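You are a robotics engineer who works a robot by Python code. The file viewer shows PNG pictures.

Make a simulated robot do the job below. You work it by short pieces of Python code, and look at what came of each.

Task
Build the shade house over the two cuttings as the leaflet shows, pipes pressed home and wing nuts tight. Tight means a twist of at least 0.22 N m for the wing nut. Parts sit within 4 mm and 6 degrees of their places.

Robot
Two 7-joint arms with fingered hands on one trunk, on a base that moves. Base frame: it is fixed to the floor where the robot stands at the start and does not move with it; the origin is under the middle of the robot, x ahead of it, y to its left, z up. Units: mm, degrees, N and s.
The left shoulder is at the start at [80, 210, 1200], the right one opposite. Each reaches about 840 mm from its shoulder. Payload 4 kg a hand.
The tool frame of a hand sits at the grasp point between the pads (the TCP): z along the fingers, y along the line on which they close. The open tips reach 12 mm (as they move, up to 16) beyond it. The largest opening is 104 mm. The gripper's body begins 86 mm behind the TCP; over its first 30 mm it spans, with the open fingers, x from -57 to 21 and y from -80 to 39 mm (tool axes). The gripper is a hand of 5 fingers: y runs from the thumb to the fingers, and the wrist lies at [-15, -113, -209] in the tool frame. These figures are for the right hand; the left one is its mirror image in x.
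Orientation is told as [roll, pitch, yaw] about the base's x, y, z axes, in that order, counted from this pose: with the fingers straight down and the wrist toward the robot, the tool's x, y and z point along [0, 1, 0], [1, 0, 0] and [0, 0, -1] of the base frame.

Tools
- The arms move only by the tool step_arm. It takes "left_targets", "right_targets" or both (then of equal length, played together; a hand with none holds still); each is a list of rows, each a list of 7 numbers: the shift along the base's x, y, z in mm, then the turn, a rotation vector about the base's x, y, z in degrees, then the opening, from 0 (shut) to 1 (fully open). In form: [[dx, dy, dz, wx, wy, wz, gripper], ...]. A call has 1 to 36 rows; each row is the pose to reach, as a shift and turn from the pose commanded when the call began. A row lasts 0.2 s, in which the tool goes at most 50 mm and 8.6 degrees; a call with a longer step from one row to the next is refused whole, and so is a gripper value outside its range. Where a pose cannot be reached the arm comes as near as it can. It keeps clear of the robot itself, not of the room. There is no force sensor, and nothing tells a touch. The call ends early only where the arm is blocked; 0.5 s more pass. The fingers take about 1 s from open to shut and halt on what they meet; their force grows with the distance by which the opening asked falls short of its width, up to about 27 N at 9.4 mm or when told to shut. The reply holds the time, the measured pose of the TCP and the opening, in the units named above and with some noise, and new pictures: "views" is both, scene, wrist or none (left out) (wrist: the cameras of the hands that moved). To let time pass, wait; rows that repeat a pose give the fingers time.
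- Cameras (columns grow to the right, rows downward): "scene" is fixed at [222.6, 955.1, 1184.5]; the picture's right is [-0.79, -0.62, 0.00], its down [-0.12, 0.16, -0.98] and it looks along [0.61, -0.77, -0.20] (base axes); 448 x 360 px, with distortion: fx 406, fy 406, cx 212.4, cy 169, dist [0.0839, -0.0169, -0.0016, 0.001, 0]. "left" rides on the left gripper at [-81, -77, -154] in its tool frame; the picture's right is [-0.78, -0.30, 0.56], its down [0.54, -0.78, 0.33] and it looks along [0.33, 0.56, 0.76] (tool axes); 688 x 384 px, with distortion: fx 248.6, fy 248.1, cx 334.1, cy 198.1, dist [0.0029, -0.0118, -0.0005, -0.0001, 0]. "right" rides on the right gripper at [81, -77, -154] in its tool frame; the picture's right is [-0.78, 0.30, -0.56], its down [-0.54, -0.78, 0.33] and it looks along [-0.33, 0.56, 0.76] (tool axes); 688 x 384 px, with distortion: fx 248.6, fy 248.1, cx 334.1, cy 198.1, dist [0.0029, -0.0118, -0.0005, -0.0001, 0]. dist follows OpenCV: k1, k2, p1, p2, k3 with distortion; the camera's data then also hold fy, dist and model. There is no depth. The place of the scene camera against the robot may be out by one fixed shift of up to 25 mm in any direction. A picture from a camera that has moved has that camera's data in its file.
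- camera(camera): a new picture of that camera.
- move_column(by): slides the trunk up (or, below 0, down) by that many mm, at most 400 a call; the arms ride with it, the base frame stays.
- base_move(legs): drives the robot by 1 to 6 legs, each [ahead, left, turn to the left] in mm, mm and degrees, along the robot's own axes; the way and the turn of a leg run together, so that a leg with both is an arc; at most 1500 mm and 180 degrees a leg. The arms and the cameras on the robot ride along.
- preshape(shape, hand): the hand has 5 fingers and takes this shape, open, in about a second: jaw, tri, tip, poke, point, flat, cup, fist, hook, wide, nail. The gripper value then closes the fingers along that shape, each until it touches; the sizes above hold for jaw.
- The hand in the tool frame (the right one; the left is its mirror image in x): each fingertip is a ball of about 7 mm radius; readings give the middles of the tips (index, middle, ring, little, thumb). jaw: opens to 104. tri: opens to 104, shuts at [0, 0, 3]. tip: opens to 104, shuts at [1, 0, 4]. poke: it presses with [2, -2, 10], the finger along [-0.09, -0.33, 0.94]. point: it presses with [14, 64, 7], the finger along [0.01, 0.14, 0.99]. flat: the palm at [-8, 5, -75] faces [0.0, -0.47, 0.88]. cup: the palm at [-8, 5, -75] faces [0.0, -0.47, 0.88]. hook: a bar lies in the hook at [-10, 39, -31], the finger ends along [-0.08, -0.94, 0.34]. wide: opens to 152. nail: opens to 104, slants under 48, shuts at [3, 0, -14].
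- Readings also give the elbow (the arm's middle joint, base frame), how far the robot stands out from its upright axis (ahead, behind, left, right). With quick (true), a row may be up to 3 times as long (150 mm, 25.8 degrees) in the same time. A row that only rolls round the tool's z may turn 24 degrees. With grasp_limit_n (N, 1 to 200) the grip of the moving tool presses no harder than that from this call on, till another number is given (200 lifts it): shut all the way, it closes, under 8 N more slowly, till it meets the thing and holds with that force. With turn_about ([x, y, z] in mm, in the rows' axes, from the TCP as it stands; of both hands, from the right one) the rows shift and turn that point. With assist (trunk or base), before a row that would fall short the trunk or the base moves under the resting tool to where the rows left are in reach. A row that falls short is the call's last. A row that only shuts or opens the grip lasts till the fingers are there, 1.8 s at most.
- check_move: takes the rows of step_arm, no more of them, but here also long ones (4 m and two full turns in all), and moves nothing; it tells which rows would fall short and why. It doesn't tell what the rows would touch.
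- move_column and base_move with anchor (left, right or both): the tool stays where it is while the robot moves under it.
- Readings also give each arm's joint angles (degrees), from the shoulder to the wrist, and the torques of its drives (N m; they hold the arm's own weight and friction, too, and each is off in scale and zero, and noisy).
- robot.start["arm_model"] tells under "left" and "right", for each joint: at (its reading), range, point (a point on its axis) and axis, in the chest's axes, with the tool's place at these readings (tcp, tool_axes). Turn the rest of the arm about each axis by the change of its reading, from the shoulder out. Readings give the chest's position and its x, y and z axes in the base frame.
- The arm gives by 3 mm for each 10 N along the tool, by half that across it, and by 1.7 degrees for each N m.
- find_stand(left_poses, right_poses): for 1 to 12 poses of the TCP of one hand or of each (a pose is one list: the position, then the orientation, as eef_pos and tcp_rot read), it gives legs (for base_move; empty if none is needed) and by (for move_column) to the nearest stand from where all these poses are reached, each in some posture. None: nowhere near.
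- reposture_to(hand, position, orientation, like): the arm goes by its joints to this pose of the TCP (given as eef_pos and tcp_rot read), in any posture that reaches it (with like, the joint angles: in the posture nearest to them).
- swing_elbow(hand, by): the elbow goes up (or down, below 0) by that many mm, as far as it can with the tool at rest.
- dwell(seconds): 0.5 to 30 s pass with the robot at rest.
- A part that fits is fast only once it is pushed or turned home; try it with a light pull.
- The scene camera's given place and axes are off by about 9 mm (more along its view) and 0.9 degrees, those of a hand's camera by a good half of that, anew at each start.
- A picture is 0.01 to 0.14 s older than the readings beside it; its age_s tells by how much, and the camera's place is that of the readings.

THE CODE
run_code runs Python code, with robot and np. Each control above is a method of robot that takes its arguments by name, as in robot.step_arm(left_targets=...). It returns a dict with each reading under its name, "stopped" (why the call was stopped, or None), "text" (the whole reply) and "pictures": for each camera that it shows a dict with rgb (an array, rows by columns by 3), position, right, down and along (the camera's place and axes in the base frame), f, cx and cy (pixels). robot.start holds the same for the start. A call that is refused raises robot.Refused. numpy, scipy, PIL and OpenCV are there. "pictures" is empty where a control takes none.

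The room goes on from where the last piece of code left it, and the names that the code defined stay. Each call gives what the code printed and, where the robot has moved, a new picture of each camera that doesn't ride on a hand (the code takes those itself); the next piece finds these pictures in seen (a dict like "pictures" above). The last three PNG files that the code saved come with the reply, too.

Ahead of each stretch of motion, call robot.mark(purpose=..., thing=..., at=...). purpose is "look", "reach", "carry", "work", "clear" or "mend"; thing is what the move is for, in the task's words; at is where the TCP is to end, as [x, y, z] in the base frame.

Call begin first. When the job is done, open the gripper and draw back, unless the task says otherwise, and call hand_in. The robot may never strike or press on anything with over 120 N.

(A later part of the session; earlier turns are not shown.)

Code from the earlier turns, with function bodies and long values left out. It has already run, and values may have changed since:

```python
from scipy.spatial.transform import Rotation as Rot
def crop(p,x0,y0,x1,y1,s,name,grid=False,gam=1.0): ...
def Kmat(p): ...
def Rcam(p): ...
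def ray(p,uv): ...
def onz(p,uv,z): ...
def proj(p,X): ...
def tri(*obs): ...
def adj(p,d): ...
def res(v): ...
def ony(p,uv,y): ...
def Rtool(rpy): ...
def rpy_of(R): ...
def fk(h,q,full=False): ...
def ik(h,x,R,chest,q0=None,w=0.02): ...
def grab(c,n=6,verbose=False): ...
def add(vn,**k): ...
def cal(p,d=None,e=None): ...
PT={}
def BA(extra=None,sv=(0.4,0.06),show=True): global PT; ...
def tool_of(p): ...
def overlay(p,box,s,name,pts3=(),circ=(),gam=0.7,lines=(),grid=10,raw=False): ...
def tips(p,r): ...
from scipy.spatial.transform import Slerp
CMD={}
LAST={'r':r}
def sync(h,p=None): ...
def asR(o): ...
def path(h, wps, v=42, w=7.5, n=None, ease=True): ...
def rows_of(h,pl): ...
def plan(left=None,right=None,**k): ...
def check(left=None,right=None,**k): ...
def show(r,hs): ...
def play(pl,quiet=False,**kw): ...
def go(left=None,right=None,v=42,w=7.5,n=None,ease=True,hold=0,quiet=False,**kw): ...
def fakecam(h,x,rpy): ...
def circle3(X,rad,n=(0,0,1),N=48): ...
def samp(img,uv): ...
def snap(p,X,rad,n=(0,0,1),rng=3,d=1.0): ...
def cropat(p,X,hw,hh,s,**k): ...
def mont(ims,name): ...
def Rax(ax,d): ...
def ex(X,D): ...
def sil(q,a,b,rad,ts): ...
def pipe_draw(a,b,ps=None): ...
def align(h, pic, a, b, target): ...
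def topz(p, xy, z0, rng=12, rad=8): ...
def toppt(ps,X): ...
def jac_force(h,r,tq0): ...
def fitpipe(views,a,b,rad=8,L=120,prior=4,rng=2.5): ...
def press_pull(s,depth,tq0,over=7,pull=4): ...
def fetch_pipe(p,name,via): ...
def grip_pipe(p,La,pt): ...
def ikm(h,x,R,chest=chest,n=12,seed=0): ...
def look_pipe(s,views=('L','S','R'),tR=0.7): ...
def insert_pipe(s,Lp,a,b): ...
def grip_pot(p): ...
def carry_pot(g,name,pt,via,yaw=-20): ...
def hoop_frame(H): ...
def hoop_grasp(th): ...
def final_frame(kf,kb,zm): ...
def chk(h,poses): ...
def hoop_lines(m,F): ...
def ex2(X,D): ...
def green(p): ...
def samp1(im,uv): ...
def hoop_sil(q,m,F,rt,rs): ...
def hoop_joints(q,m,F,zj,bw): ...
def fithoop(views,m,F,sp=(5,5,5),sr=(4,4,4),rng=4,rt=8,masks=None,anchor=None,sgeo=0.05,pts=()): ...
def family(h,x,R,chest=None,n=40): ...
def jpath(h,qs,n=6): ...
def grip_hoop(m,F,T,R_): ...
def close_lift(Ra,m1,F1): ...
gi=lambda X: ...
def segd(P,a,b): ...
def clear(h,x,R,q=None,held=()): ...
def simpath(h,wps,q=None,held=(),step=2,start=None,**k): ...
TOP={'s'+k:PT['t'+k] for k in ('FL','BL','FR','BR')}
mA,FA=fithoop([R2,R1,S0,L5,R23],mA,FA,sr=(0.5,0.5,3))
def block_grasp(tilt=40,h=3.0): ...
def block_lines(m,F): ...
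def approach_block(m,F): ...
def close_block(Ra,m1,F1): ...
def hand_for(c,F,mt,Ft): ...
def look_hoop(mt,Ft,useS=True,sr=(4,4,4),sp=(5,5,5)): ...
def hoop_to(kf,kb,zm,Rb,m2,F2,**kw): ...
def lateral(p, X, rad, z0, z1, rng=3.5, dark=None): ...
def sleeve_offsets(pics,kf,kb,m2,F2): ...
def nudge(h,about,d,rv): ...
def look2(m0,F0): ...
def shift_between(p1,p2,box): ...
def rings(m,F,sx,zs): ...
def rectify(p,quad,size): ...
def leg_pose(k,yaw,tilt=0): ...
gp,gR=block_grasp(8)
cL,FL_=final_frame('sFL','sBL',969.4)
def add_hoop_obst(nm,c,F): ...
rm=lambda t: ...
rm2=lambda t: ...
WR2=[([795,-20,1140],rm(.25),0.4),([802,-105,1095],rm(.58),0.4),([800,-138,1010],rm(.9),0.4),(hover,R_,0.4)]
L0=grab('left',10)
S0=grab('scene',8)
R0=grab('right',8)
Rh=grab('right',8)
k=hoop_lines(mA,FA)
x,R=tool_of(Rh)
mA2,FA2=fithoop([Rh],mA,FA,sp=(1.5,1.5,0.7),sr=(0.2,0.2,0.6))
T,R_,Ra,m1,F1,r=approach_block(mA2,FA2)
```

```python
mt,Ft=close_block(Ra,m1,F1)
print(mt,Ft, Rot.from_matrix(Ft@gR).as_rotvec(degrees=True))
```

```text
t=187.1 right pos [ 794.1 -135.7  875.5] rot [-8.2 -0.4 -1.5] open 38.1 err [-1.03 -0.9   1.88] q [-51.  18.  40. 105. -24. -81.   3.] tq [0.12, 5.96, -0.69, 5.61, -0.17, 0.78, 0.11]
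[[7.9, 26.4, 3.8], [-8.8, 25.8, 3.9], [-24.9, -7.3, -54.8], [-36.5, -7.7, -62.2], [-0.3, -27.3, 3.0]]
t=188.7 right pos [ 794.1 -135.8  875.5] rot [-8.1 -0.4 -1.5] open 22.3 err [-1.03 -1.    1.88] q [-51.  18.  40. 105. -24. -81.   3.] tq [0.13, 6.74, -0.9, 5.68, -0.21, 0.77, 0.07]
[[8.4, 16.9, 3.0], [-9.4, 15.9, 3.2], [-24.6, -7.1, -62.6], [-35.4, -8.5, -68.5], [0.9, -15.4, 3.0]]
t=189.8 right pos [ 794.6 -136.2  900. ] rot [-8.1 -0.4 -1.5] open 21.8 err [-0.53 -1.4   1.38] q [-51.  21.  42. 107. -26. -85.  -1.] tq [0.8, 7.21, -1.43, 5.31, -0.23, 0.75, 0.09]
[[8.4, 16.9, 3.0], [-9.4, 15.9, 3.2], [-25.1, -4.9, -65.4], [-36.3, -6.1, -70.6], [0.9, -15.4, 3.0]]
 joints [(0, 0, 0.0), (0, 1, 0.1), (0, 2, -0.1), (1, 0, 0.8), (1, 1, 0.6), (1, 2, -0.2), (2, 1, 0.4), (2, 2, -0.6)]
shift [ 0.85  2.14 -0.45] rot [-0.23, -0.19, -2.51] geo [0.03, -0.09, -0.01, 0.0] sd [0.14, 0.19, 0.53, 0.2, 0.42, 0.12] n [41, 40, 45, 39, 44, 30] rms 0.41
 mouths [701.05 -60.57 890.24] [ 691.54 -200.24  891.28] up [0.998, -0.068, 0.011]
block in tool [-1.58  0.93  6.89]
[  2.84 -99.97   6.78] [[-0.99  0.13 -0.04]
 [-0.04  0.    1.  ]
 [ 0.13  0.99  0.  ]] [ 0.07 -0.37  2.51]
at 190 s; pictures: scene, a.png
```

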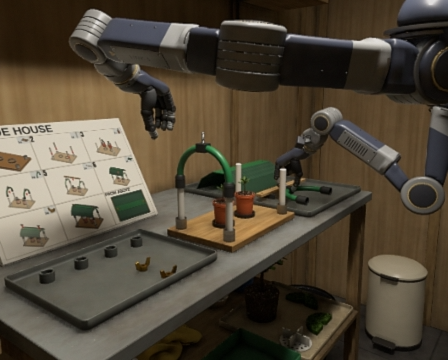

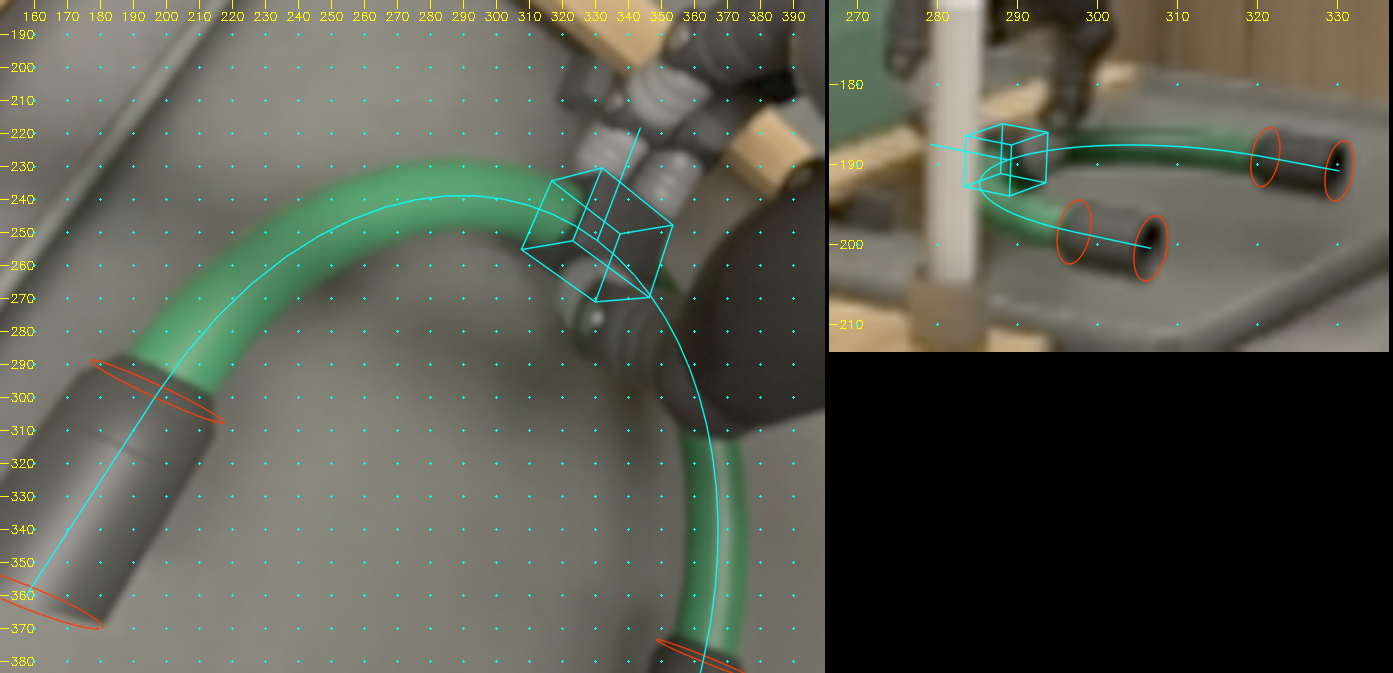

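```python
TL,RL=hand_for(*final_frame('sFR','sBR',999),mt,Ft)
R0_=CMD['right'][1]
sl2=Slerp([0,1],Rot.from_matrix([R0_,RL]));rm2=lambda t:sl2(t).as_matrix()
held=[(mt+Ft@np.array(p),r_) for p,r_ in (([-70,0,8],12),([70,0,8],12),([-70,0,30],12),([70,0,30],12),([-50,0,80],9),([50,0,80],9))]
WA=[(CMD['right'][0]+[0,0,45],R0_),([800,-140,1020],rm2(.3)),([805,-115,1100],rm2(.7)),([806,-45,1124],rm2(.98)),(TL+[0,-8,14],RL),(TL,RL)]
q=simpath('right',WA,held=held,v=38,w=7)
check(right=WA)
```

```text
0 [ 795. -135.  923.] [-50.  25.  40. 108. -28. -88.  -3.] 0 elbow [ 448. -112.  941.] clear 35 held table
2 [ 796. -136.  969.] [-47.  28.  42. 115. -19. -91. -11.] 0 elbow [ 462. -106.  947.] clear 66 held sFR
4 [ 798. -138.  996.] [-43.  26.  47. 120.  -1. -90. -20.] 0 elbow [ 462. -116.  943.] clear 73 held table
6 [ 800. -140. 1018.] [-38.  25.  53. 121.  19. -89. -28.] 0 elbow [ 465. -124.  941.] clear 76 held table
8 [ 801. -138. 1043.] [-34.  25.  58. 119.  38. -90. -36.] 0 elbow [ 475. -128.  943.] clear 84 held table
10 [ 803. -132. 1068.] [-30.  28.  61. 113.  53. -93. -43.] 0 elbow [ 488. -127.  948.] clear 96 held table
12 [ 804. -123. 1088.] [-28.  30.  63. 106.  66. -95. -49.] 0 elbow [ 502. -125.  955.] clear 108 held table
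14 [ 805. -112. 1103.] [-27.  33.  65.  97.  76. -99. -56.] 0 elbow [ 516. -121.  963.] clear 102 arm table
16 [ 806.  -91. 1116.] [ -28.   36.   65.   88.   84. -102.  -64.] 0 elbow [ 528. -113.  972.] clear 83 arm table
18 [ 806.  -58. 1123.] [ -29.   40.   65.   77.   90. -106.  -72.] 0 elbow [ 538. -102.  983.] clear 67 held sFR
20 [ 805.    4. 1113.] [ -36.   41.   65.   69.   92. -104.  -83.] 0 elbow [528. -83. 986.] clear 18 held sBR
21 [ 805.   12. 1099.] [ -36.   40.   65.   67.   92. -104.  -85.] 0 elbow [524. -84. 983.] clear 3 held sFR
20 rows: every row is in reach
right fingertips at the last pose, as now bent (base frame): [[796.0, 15.0, 1116.0], [813.0, 13.0, 1116.0], [822.0, -56.0, 1096.0], [834.0, -64.0, 1095.0], [804.0, 13.0, 1085.0]]
at 190 s; pictures: scene
```

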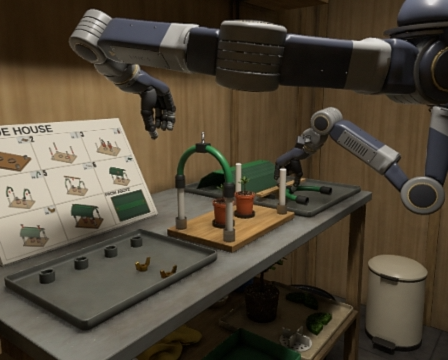

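```python
robot.mark(purpose='carry',thing='second hoop',at=[float(v) for v in TL-[0,0,30]])
r=go(right=WA,v=38,w=7,hold=1)
Rb,Lb,Sb,m2,F2=look_hoop(mt,Ft)
v=sleeve_offsets([Lb,Sb],'sFR','sBR',m2,F2)
print(final_frame('sFR','sBR',999))
```

```text
t=194.7 right pos [ 804.8    9.9 1099.6] rot [-94.6 -87.7 178.3] open 19.1 err [ 0.24 -1.85  0.61] q [ -33.   36.   56.   68.   98. -100.  -85.] tq [0.48, 10.15, -1.94, 5.26, 0.95, 0.09, 0.13]
 joints [(0, 1, 1.8), (1, 0, 0.6), (1, 1, -0.3), (1, 2, -0.6), (2, 0, 0.3), (2, 1, 0.3), (2, 2, 0.2)]
shift [-1.73 -0.27  1.73] rot [0.33, 0.92, 1.11] geo [-0.41, -0.43, -0.01, 0.0] sd [0.27, 0.82, 0.23, 0.79, 0.42, 0.31] n [26, 30, 50, 44, 55, 43] rms 0.58
 mouths [ 735.78   15.48 1001.77] [875.63  21.49 999.15] up [0.019, -0.004, 1.0]
sFR left sleeve -1.1 pipe -1.1 offset -1.1 along [1.0, -0.07]
sFR scene sleeve 1.4 pipe -0.6 offset 0.4 along [0.88, 0.47]
sBR left sleeve -1.1 pipe -1.8 offset 0.1 along [0.96, 0.27]
sBR scene sleeve 1.1 pipe -0.1 offset 1.1 along [0.82, 0.57]
along span, across near, across far [-0.86  2.6   3.33] resid [ 0.04  0.01 -0.07  0.03]
(array([806.82,  18.44, 999.  ]), array([[ 1.  , -0.03,  0.  ],
       [ 0.03,  1.  ,  0.  ],
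       [ 0.  ,  0.  ,  1.  ]]))
at 195 s; pictures: scene, a.png, b.png
```

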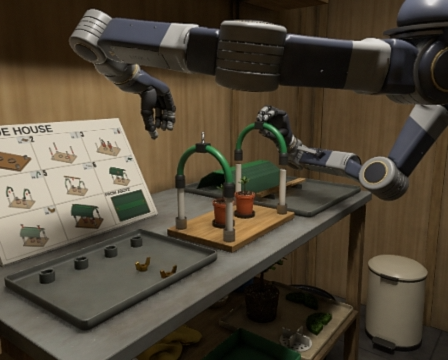

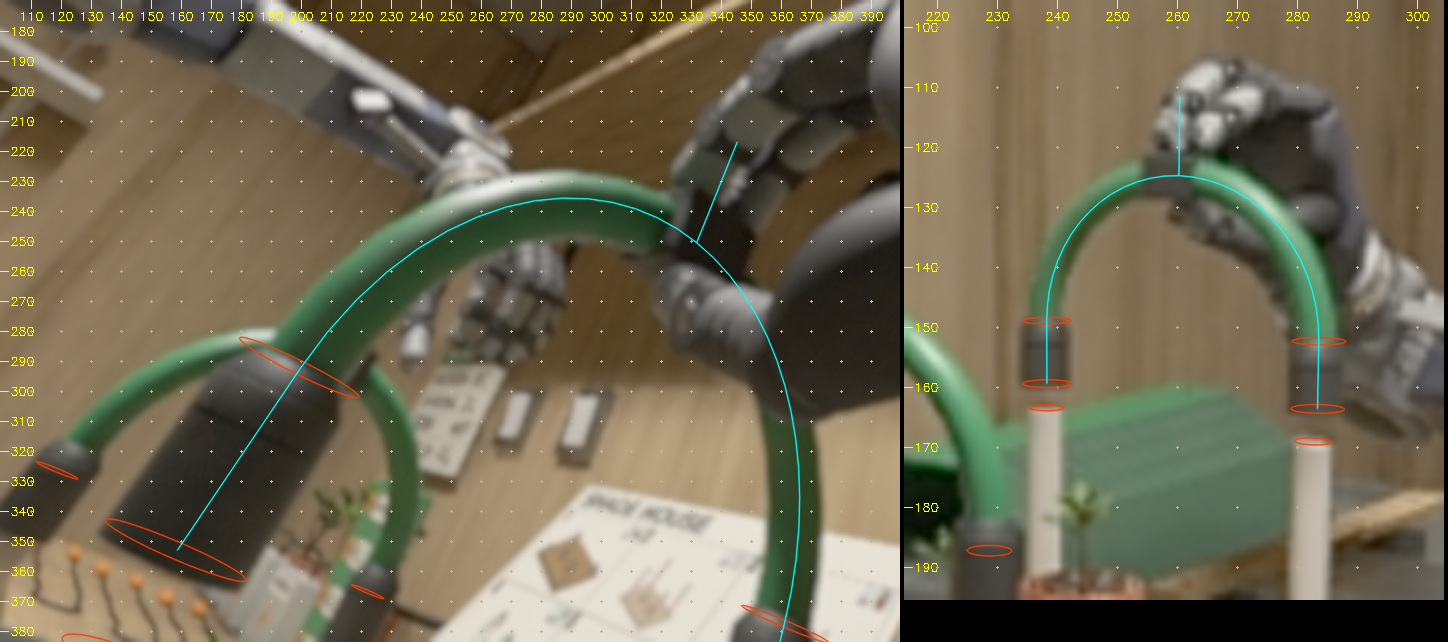

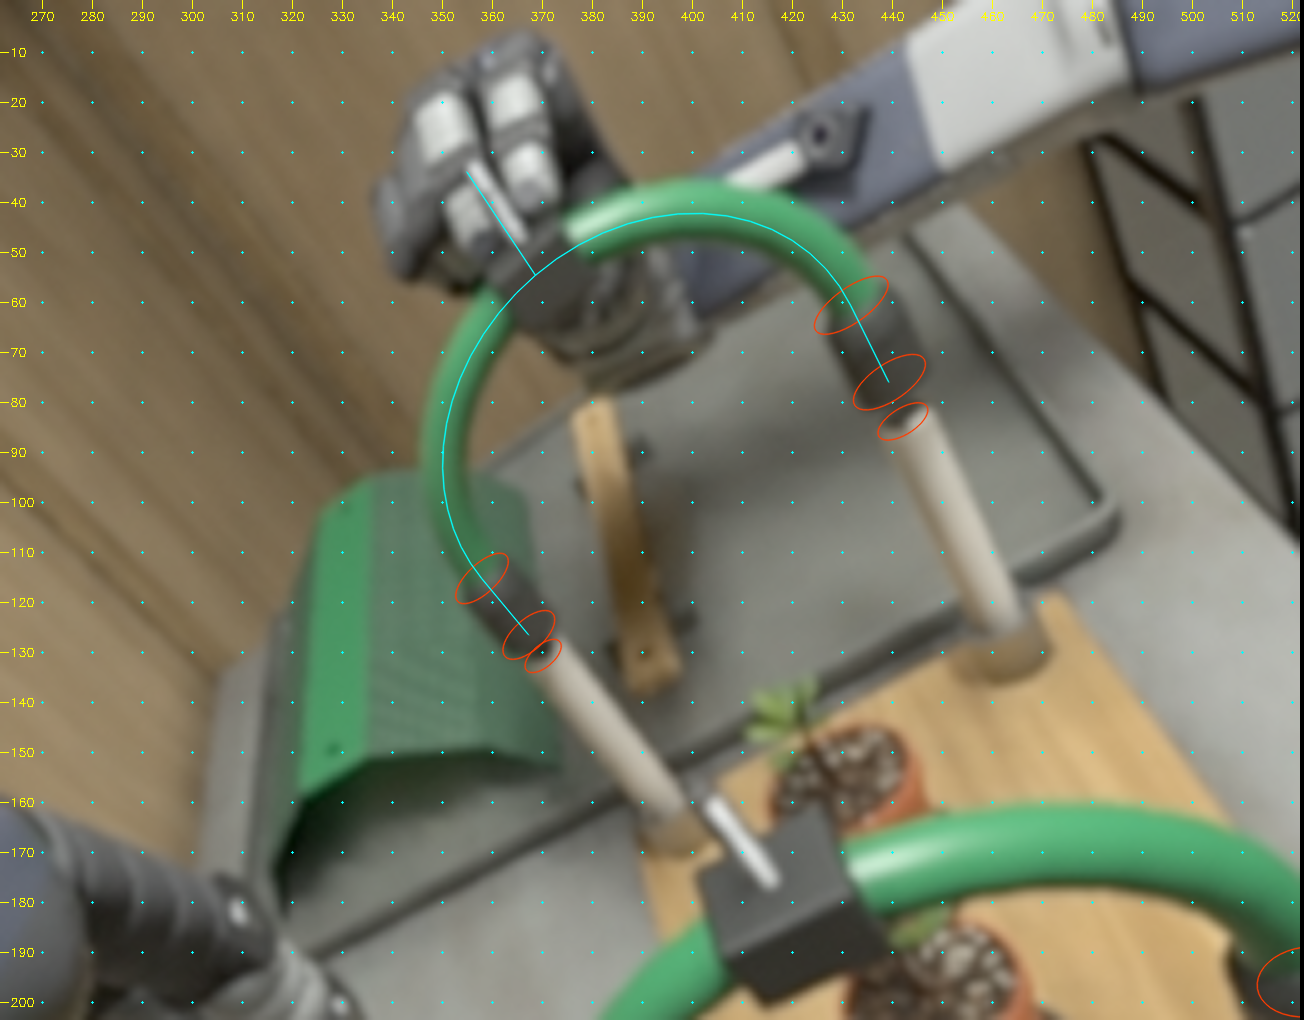

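```python
xn,Rn=nudge('right',m2,[1.0,-1.3,991.0-m2[2]],[0,-1.05,-0.75])
r=go(right=[(xn,Rn)],n=3,ease=False,hold=1)
c_,F_=final_frame('sFR','sBR',991)
Lb,Sb,m2,F2=look2(c_,F_)
Lb=grab('left',8);Sb=grab('scene',10)
v=sleeve_offsets([Lb,Sb],'sFR','sBR',m2,F2)
mont([cropat(Lb,TOP['sFR'],16,20,14,gam=0.7,circ=[(TOP['sFR'],8),(m2-70*F2[:,0],12)]),cropat(Lb,TOP['sBR'],16,20,14,gam=0.7,circ=[(TOP['sBR'],8),(m2+70*F2[:,0],12)])],'a.png')
mont([cropat(Sb,TOP['sFR'],14,18,16,gam=0.7),cropat(Sb,TOP['sBR'],14,18,16,gam=0.7)],'c.png')
```

```text
t=195.9 right pos [ 803.8   10.4 1090.7] rot [-96.  -86.7 179.4] open 20.0 err [ 0.14 -0.08  1.2 ] q [ -33.   36.   56.   67.   99. -101.  -88.] tq [0.09, 11.03, -1.87, 4.7, 1.05, 0.1, 0.06]
 joints [(0, 0, 0.3), (0, 1, 0.0), (0, 2, 0.7), (1, 0, 0.8), (1, 1, 1.1), (1, 2, 0.2)]
shift [-2.53  1.71  2.35] rot [-0.19, 0.0, -0.52] geo [-0.07, -0.13, -0.01, -0.01] sd [0.35, 1.28, 0.35, 1.03, 0.45, 0.59] n [58, 54, 57, 54] rms 0.59
 mouths [734.29  18.96 993.36] [874.27  21.34 993.34] up [0.0, 0.003, 1.0]
sFR left sleeve 1.0 pipe -1.9 offset 0.0 along [1.0, -0.07]
sFR scene sleeve 0.4 pipe -0.6 offset -0.3 along [0.88, 0.47]
sBR left sleeve -0.3 pipe -2.5 offset 0.2 along [0.96, 0.26]
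sBR scene sleeve 0.8 pipe -0.1 offset -0.4 along [0.82, 0.57]
along span, across near, across far [ 0.11 -0.75 -0.76] resid [ 0.14  0.03 -0.27  0.12]
at 196 s; pictures: scene, b.png, a.png, c.png
```

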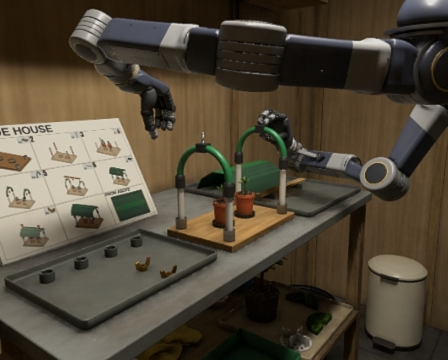

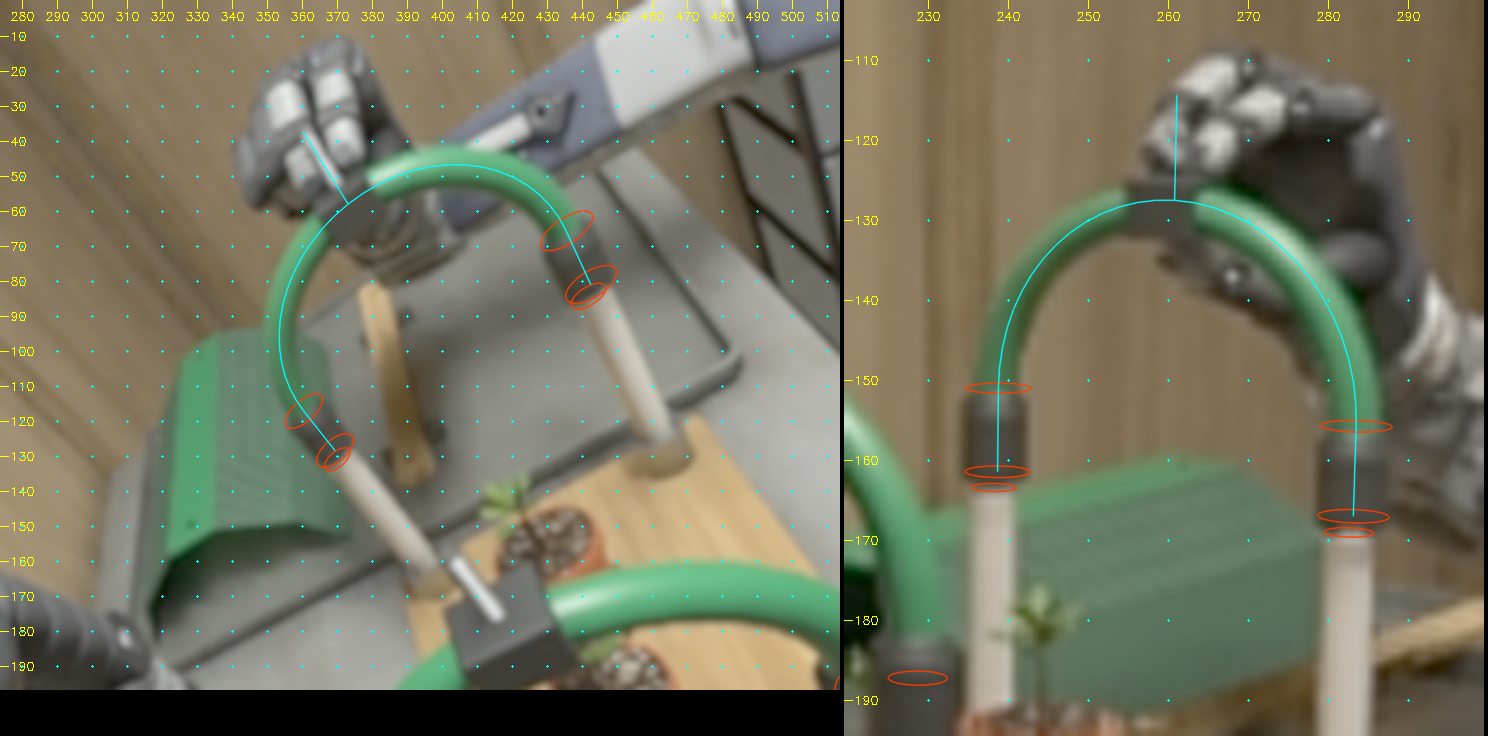

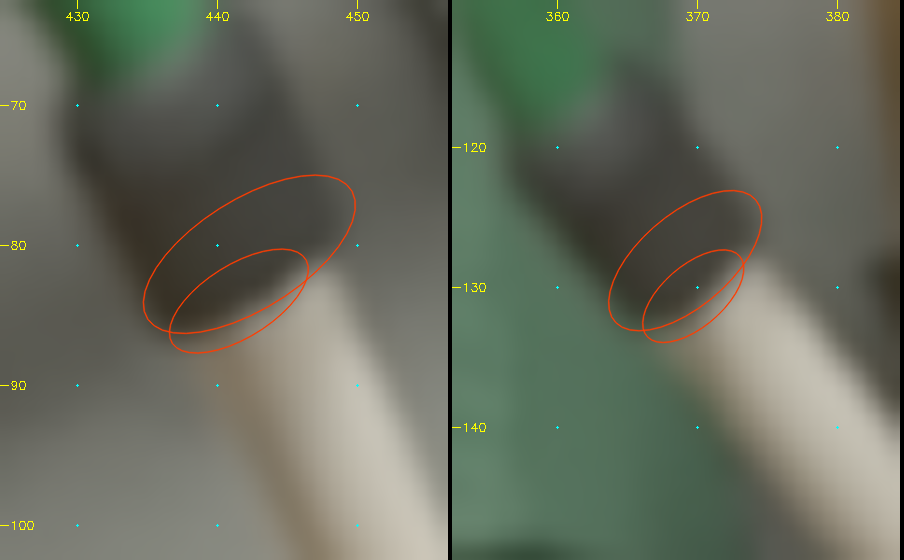

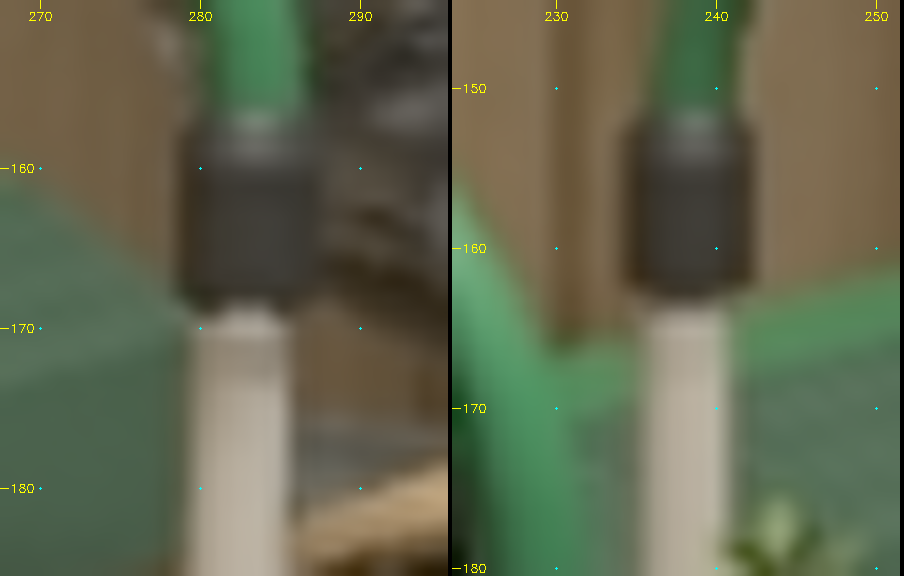

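```python
tqr=np.array(r['right_joint torques']);Sa=Sb
BR={'near':(276,148,290,176),'far':(232,148,245,170),'crown':(250,122,270,134),'sockFR':(274,200,290,218)}
xa=CMD['right'][0].copy()
r=go(right=[(xa+[0,0.3,-14],None)],n=4,ease=False,hold=1)
print(jac_force('right',r,tqr))
c_,F_=final_frame('sFR','sBR',979)
Lb,Sb,m2,F2=look2(c_,F_)
```

```text
t=196.9 right pos [ 803.    10.2 1076.9] rot [-90.1 -86.5 173.2] open 20.2 err [-0.66 -0.58  1.4 ] q [ -32.   35.   56.   65.   98. -102.  -90.] tq [0.25, 10.44, -1.73, 5.3, 1.04, -0.01, 0.08]
[-1.57 -1.42 -0.3 ]
 joints [(0, 0, 0.2), (0, 1, -0.0), (0, 2, 0.6), (1, 0, 1.1), (1, 1, 0.8), (1, 2, 0.1)]
shift [-2.11  2.06  0.94] rot [-0.22, -0.21, -0.41] geo [-0.11, -0.14, -0.01, -0.0] sd [0.36, 1.28, 0.36, 1.01, 0.44, 0.58] n [58, 53, 56, 54] rms 0.59
 mouths [734.72  19.17 979.69] [874.7   21.82 980.19] up [-0.004, 0.004, 1.0]
at 197 s; pictures: scene, b.png
```

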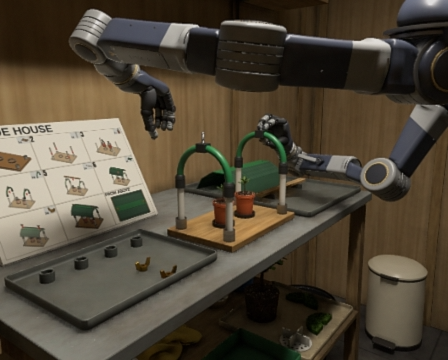

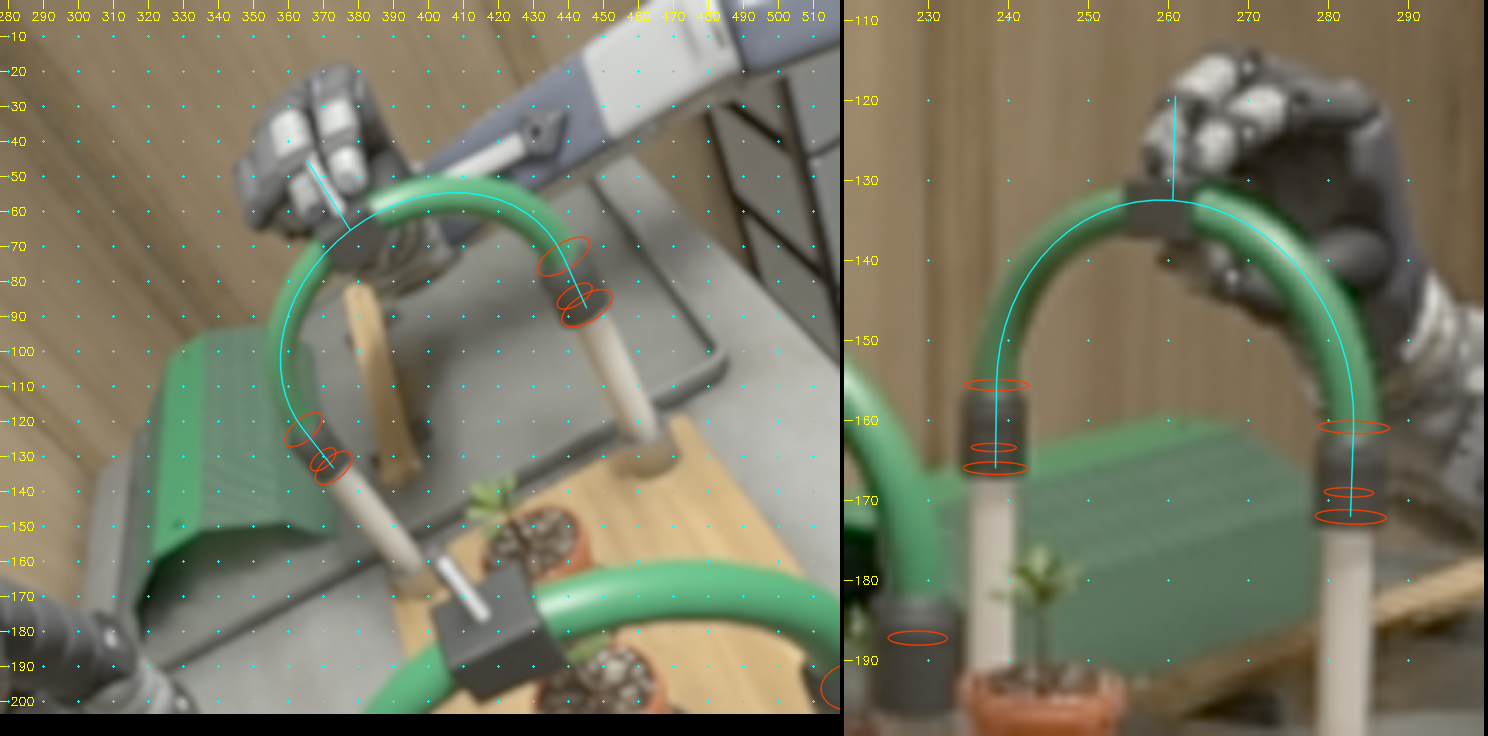

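```python
robot.mark(purpose='work',thing='hoop on the right pipes',at=[float(v) for v in xa-[0,0,24]])
xb=xa+[0,0.3,-24]
r=go(right=[(xb+[0,0,-22],None)],v=9,hold=1)
print(jac_force('right',r,tqr))
Sc=grab('scene',6)
c_,F_=final_frame('sFR','sBR',969.4)
Lb,Sb,m2,F2=look2(c_,F_)
r=go(right=[(xb+[0,0,4],None)],v=10,hold=1)
print(jac_force('right',r,tqr))
Sd=grab('scene',6)
BR={'near':(276,156,290,182),'far':(232,154,245,176),'sockFR':(274,200,290,218)}
print({k:shift_between(Sc,Sd,b) for k,b in BR.items()})
```

```text
t=198.3 right pos [ 805.7    7.6 1055.8] rot [-107.7  -85.9 -169.6] open 24.0 err [ 2.04 -3.18 12.3 ] q [ -30.   35.   56.   59.   99. -104.  -95.] tq [-1.15, -2.19, -1.76, -0.56, -4.44, -1.26, -0.07]
[ -4.62   0.17 -26.77]
 joints [(0, 0, 0.2), (0, 1, 0.2), (0, 2, 0.7), (1, 0, 0.8), (1, 1, 1.0), (1, 2, -0.3)]
shift [-1.86  2.07  0.96] rot [0.11, 0.29, -1.05] geo [-0.17, -0.19, -0.01, -0.0] sd [0.4, 1.32, 0.4, 1.04, 0.49, 0.61] n [54, 53, 58, 39] rms 0.54
 mouths [734.96  19.97 970.71] [874.96  21.05 970.  ] up [0.005, -0.002, 1.0]
t=199.4 right pos [ 804.1    9.8 1069.2] rot [-86.9 -86.5 170.1] open 21.6 err [ 0.44 -0.98 -0.3 ] q [ -32.   35.   56.   64.   99. -102.  -91.] tq [-0.18, 10.97, -1.6, 4.63, 1.09, -0.05, 0.13]
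[-0.52 -0.07 -0.06]
{'near': [-0.12999999523162842, -1.190000057220459], 'far': [-0.27000001072883606, -2.509999990463257], 'sockFR': [-0.019999999552965164, -0.019999999552965164]}
at 199 s; pictures: scene, b.png
```

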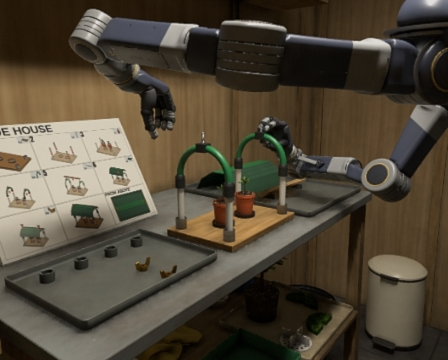

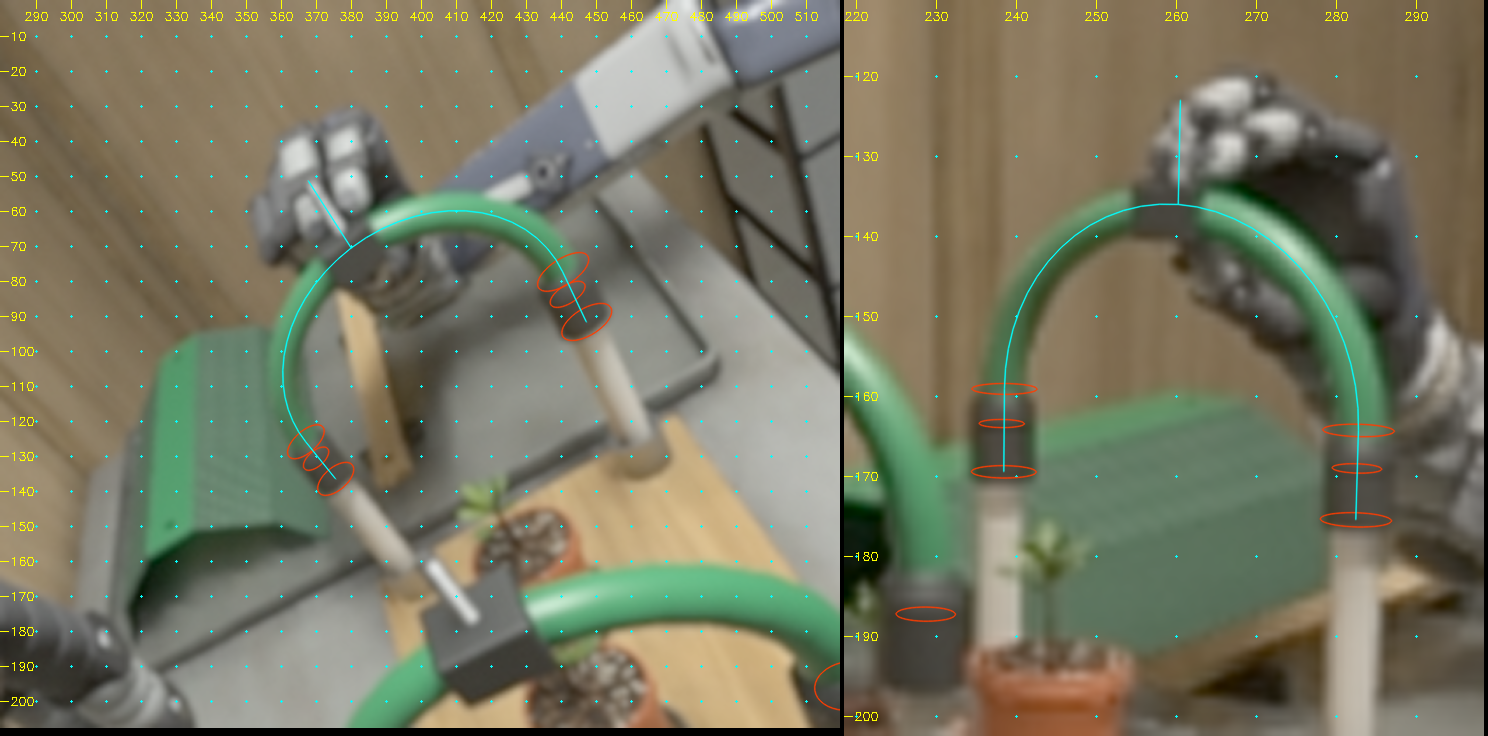

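```python
chest=np.array(LAST['r']['chest position']);print(chest)
cR,FR_=final_frame('sFR','sBR',969.4);add_hoop_obst('hA',cR,FR_)
print(PT['bat1'],PT['bat2'])
for dz in (0,80,150):
    for nm,x,rpy in (('pick',(867,-225,877),(0,0,-1.4)),('place',(804,144,1110),(0,0,1.4)),('place -50',(805,94,1110),(0,0,1.4)),('roofpick',(1027,-230,895),(0,0,-1.4)),('roofplace',(804,144,1080),(0,0,1.4))):
        o=ikm('right',x,Rtool(rpy),chest+[0,0,dz],n=24)
        o=sorted([t for t in o if t[0]>3],key=lambda t:t[2][2])
        print(dz,nm,len(o))
        for m_,q,el in ([o[0],o[len(o)//2],o[-1]] if len(o)>3 else o): print('    ',round(m_),q.round(),el.round())
```

```text
[ 307.8    3.3 1217.4]
[ 870.32 -101.02  878.63] [ 863.97 -349.07  878.96]
0 pick 18
     36 [  1.  25.   5.  91.   1. -79.  -5.] [ 494. -207.  937.]
     37 [-21.  28.  35.  91.  -8. -78. -15.] [ 501. -151.  946.]
     23 [-34.  95. 124.  91. 131.  41.  96.] [ 622.  -27. 1257.]
0 place 11
     6 [ -45.   67.   -4.   71.  -24. -109.   33.] [ 575.  -19. 1082.]
     21 [-68.  73.  36.  71. -59. -94.  15.] [ 479.   59. 1117.]
     17 [-12.  95. -75.  71.  53. -98.  75.] [ 682. -163. 1239.]
0 place -50 5
     13 [ -61.   67.   28.   81.  -50. -102.   11.] [ 507.   33. 1086.]
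     18 [-67.  71.  37.  81. -58. -97.   7.] [ 484.   52. 1104.]
     19 [ -2.  98. -79.  81.  60. -96.  77.] [ 683. -218. 1257.]
0 roofpick 19
     42 [  4.  56.  -1.  44.   2. -63.  -2.] [ 622. -225. 1033.]
     42 [ -9.  59.  34.  44. -20. -61. -15.] [ 629. -159. 1049.]
     9 [-11.  94. 138.  44.  73.  29. 143.] [ 675. -137. 1254.]
0 roofplace 10
     9 [ -47.   62.   -1.   73.  -26. -106.   32.] [ 561.  -21. 1061.]
     23 [-69.  69.  38.  73. -58. -92.  16.] [ 471.   54. 1098.]
     19 [-12.  92. -77.  73.  51. -96.  77.] [ 683. -167. 1223.]
80 pick 17
     51 [  1.  19.   5.  82.   1. -64.  -5.] [ 465. -207. 1007.]
     51 [-18.  21.  30.  82.  -3. -64. -12.] [ 470. -170. 1011.]
     19 [-36.  77. 121.  82. 145.  42.  99.] [ 613.  -21. 1240.]
80 place 10
     15 [ -50.   56.    4.   74.  -29. -100.   32.] [ 535.  -26. 1112.]
     11 [ -69.   62.   38.   74.  126.   88. -161.] [ 465.   37. 1143.]
     22 [-11.  86. -80.  74.  47. -93.  80.] [ 682. -171. 1274.]
80 place -50 10
     13 [ -48.   51.    8.   84.  -30. -102.   25.] [ 530.  -41. 1094.]
     25 [-69.  59.  41.  84. -52. -90.  11.] [ 463.   29. 1130.]
     25 [ -1.  89. -85.  84.  52. -90.  82.] [ 685. -223. 1292.]
80 roofpick 19
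     31 [  4.  53.  -1.  33.   2. -50.  -3.] [ 613. -224. 1102.]
     31 [ -7.  56.  39.  33. -23. -48. -16.] [ 623. -164. 1119.]
     11 [ -8.  82. 136.  33.  76.  25. 145.] [ 679. -150. 1268.]
80 roofplace 10
     19 [-52.  52.   7.  74. -31. -96.  33.] [ 521.  -30. 1097.]
     29 [-69.  58.  38.  74. -52. -86.  21.] [ 460.   26. 1124.]
     25 [-11.  82. -82.  75.  44. -90.  81.] [ 680. -172. 1255.]
150 pick 16
     64 [  0.  17.   6.  71.   2. -51.  -6.] [ 454. -206. 1075.]
     64 [ 29.  19. -34.  71.   7. -51.   6.] [ 453. -257. 1079.]
     9 [-37.  62. 116.  71. 155.  39. 105.] [ 591.  -33. 1236.]
150 place 10
     25 [-54.  47.  11.  74. -33. -90.  34.] [ 503.  -37. 1150.]
     34 [-70.  53.  40.  74. -50. -81.  24.] [ 451.   15. 1177.]
     27 [-11.  77. -83.  74.  39. -88.  82.] [ 676. -173. 1299.]
150 place -50 10
     18 [-35.  42. -12.  83. -17. -97.  38.] [ 541. -104. 1132.]
     32 [-70.  49.  43.  83. -47. -83.  16.] [ 447.    2. 1162.]
     29 [ -1.  80. -89.  83.  43. -86.  84.] [ 681. -224. 1314.]
150 roofpick 19
     12 [  4.  57.   0.  14.   2. -33.  -4.] [ 624. -223. 1186.]
     12 [ -1.  58.  37.  14. -26. -33. -11.] [ 631. -192. 1195.]
     12 [ -3.  67. 120.  14.  80.  25. 160.] [ 663. -177. 1258.]
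150 roofplace 10
     24 [-40.  44. -13.  73. -19. -91.  45.] [ 538.  -85. 1140.]
     37 [-70.  50.  40.  73. -49. -78.  26.] [ 447.    4. 1164.]
     30 [-11.  73. -84.  73.  35. -85.  82.] [ 670. -174. 1279.]
at 199 s; pictures: none, as the robot has not moved
```

```python
RN2=CMD['right'][1]
r=go(right=[(xb+[0,0,-10],None)],n=2,ease=False,hold=1)
robot.mark(purpose='clear',thing='hoop on the right pipes',at=[float(v) for v in xb-RN2[:,2]*40])
r=go(right=[(xb+[0,0,-2],None,0.4)],n=3,ease=False,hold=1)
bc=(PT['bat1']+PT['bat2'])/2;bd=PT['bat1']-PT['bat2'];byaw=np.degrees(np.arctan2(-bd[0],bd[1]));RBt=Rtool([0,0,byaw]);print(bc,byaw)
sl3=Slerp([0,1],Rot.from_matrix([RN2,RBt]));rm3=lambda t:sl3(t).as_matrix()
x1=xb+[0,0,-2]
WBt=[(x1-RN2[:,2]*34+[0,0,2],RN2,0.4),([812,-85,1085],rm3(.15),0.4),([835,-170,1050],rm3(.55),0.42),([860,-218,985],rm3(.9),0.45),(bc+[0,0,45],RBt,0.45)]
q=simpath('right',WBt);check(right=WBt)
```

```text
t=200.3 right pos [ 803.9    8.5 1060.7] rot [-101.4  -86.3 -176. ] open 22.1 err [ 0.24 -2.28  5.2 ] q [ -31.   34.   56.   61.   99. -103.  -93.] tq [-1.55, 4.89, -1.96, 2.37, -1.18, -1.18, 0.0]
t=201.5 right pos [ 802.8    9.3 1065.2] rot [-94.1 -86.4 177. ] open 41.5 err [-0.86 -1.48  1.7 ] q [ -32.   34.   56.   62.   99. -103.  -92.] tq [-0.13, 10.61, -1.63, 4.9, 0.96, -0.14, 0.07]
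[ 867.15 -225.05  878.79] -1.46554436443489
0 [ 800.  -15. 1065.] [ -29.   34.   56.   63.   99. -105.  -90.] 0 elbow [ 516. -117.  963.] clear 26 hand0 table
2 [ 808.  -72. 1082.] [ -25.   31.   58.   77.   94. -100.  -75.] 0 elbow [ 512. -130.  956.] clear 56 arm table
4 [ 817. -107. 1083.] [-22.  30.  58.  88.  85. -96. -64.] 0 elbow [ 508. -140.  952.] clear 78 arm table
6 [ 824. -135. 1073.] [-19.  29.  56.  96.  73. -93. -54.] 0 elbow [ 507. -147.  950.] clear 93 arm table
8 [ 831. -158. 1059.] [-18.  29.  53. 102.  59. -93. -45.] 0 elbow [ 510. -152.  950.] clear 108 arm table
10 [ 838. -179. 1044.] [-16.  31.  49. 106.  43. -93. -38.] 0 elbow [ 520. -153.  955.] clear 125 arm table
12 [ 847. -198. 1026.] [-16.  34.  43. 107.  26. -94. -31.] 0 elbow [ 532. -152.  961.] clear 140 arm table
14 [ 856. -213. 1000.] [-17.  36.  37. 104.   8. -94. -25.] 0 elbow [ 539. -150.  966.] clear 116 arm table
16 [ 865. -223.  944.] [-19.  35.  33.  97.  -7. -89. -18.] 0 elbow [ 530. -147.  961.] clear 77 hand10 table
17 [ 867. -225.  924.] [-19.  34.  33.  94. -10. -86. -16.] 0 elbow [ 525. -147.  959.] clear 56 hand10 table
18 rows: every row is in reach
right fingertips at the last pose, as now bent (base frame): [[896.0, -218.0, 921.0], [895.0, -235.0, 921.0], [860.0, -251.0, 985.0], [858.0, -262.0, 990.0], [839.0, -225.0, 923.0]]
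at 201 s; pictures: scene
```

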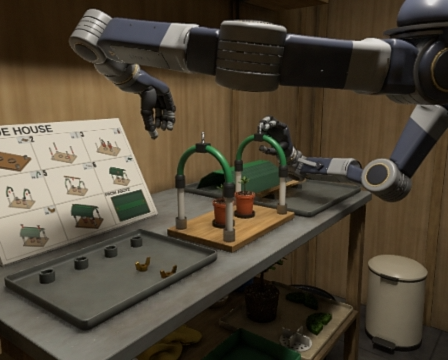

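```python
robot.mark(purpose='reach',thing='ridge batten',at=[float(v) for v in bc+[0,0,-1]])
r=go(right=WBt,hold=1)
Rh=grab('right',10);Lh=grab('left',10);Sh=grab('scene',10)
overlay(Rh,(0,0,688,384),2,'a.png',gam=0.7,grid=50,pts3=[PT['bat1'],PT['bat2']])
k=hoop_lines(cR,FR_);k['lines']+=block_lines(cR,FR_)
overlay(Lh,(300,25,480,200),6,'b.png',gam=0.7,**k)
overlay(Sh,(160,105,340,235),6,'c.png',gam=0.7,**k)
```

```text
t=205.6 right pos [ 866.6 -225.2  925.3] rot [ 0.   0.  -1.6] open 46.1 err [-0.55 -0.15  1.51] q [-18.  33.  31.  95.  -9. -87. -15.] tq [0.08, 9.26, -1.32, 5.68, 0.34, 0.81, 0.08]
at 206 s; pictures: scene, a.png, b.png, c.png
```

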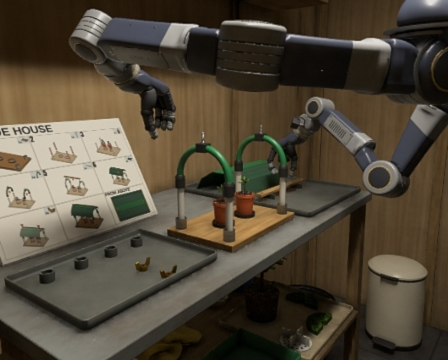

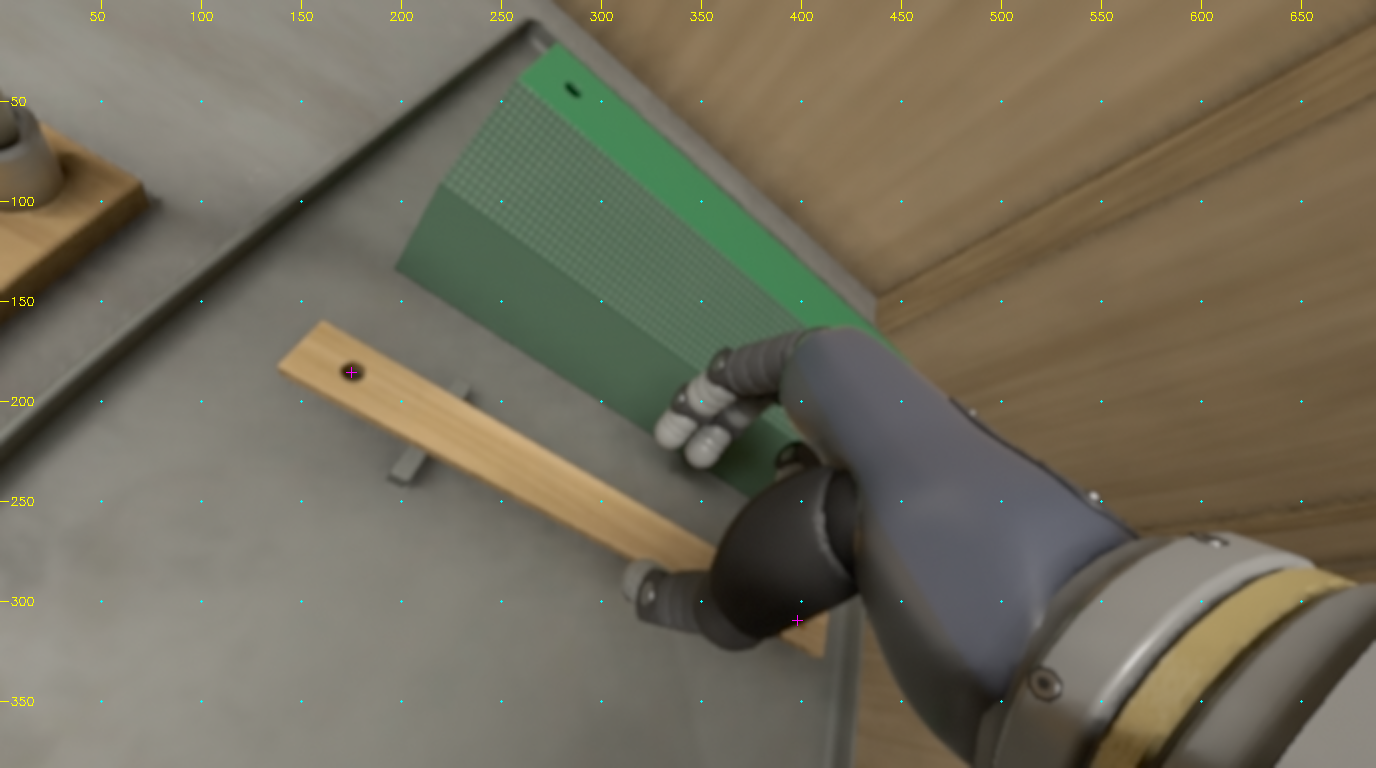

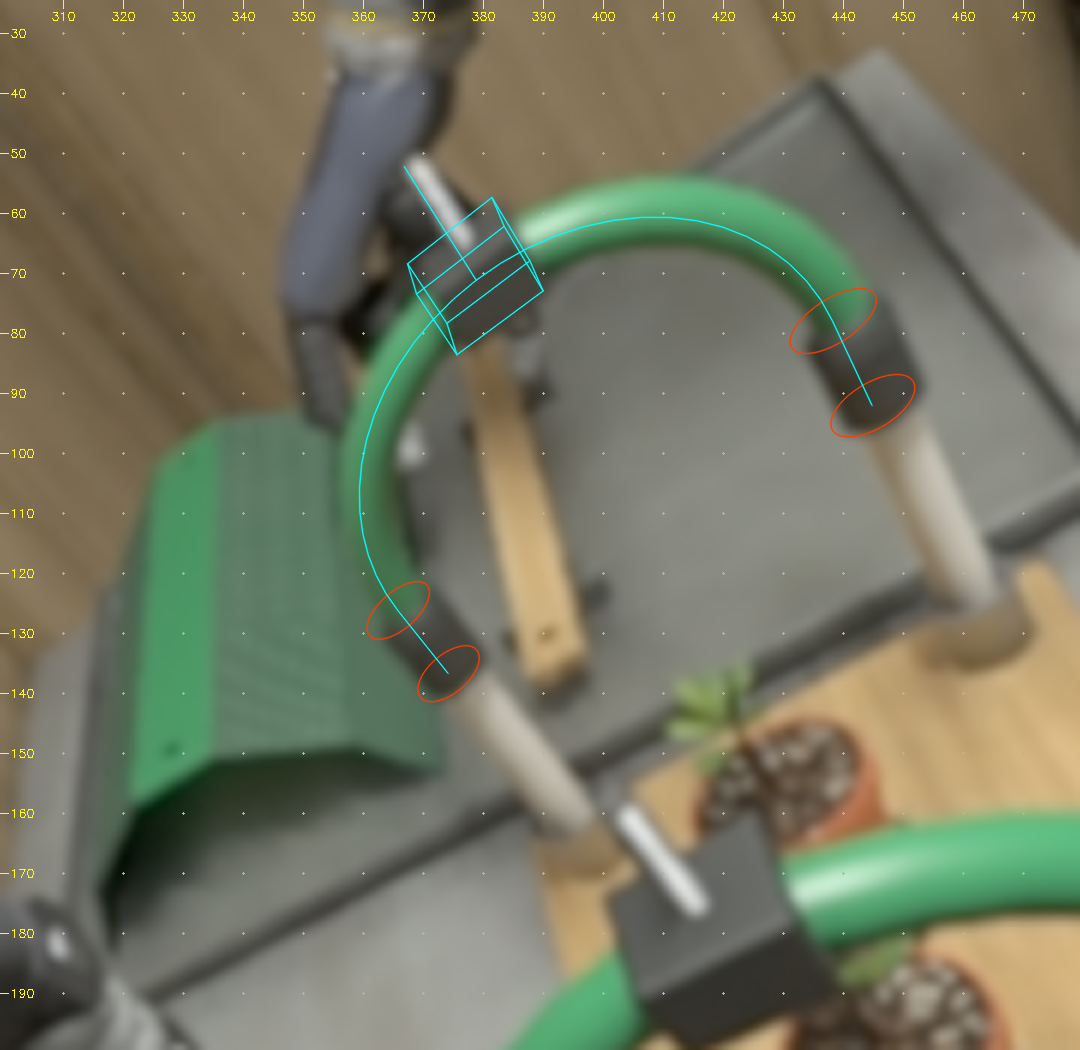

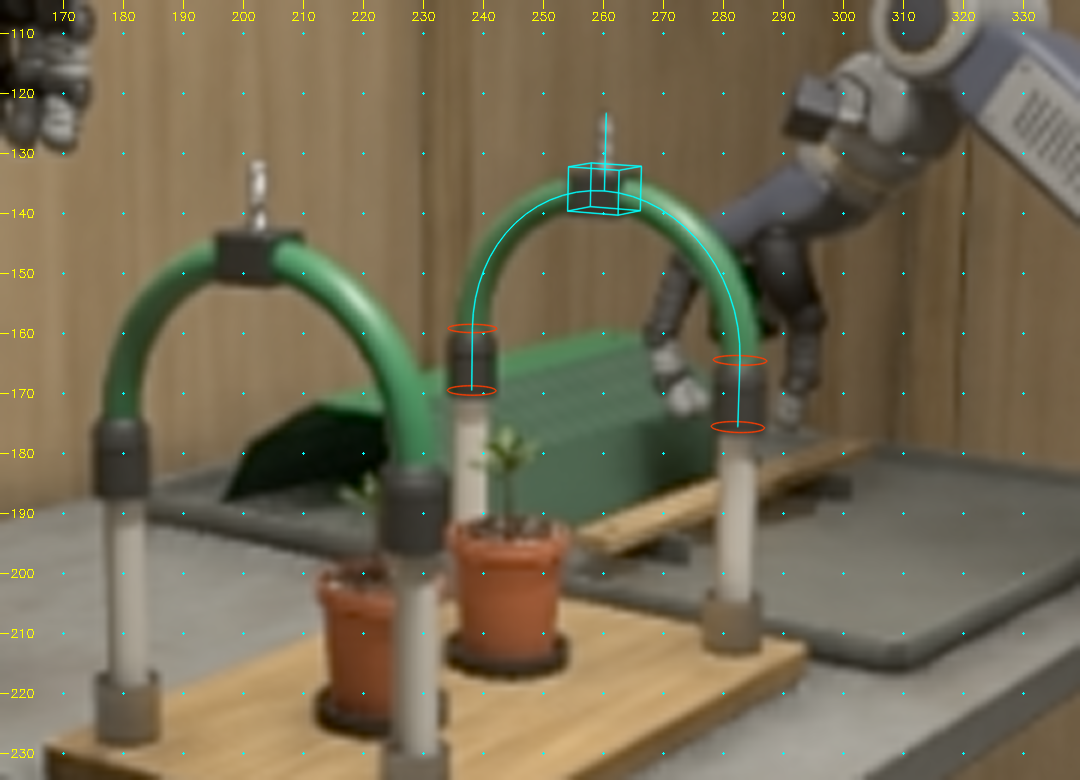

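```python
crop(Rh,125,150,245,250,9,'a.png',grid=10,gam=0.8)
crop(Rh,185,5,325,145,8,'b.png',grid=10,gam=0.8)
crop(Rh,360,270,430,340,12,'c.png',grid=10,gam=0.8)
```

```text
at 206 s; pictures: a.png, b.png, c.png
```

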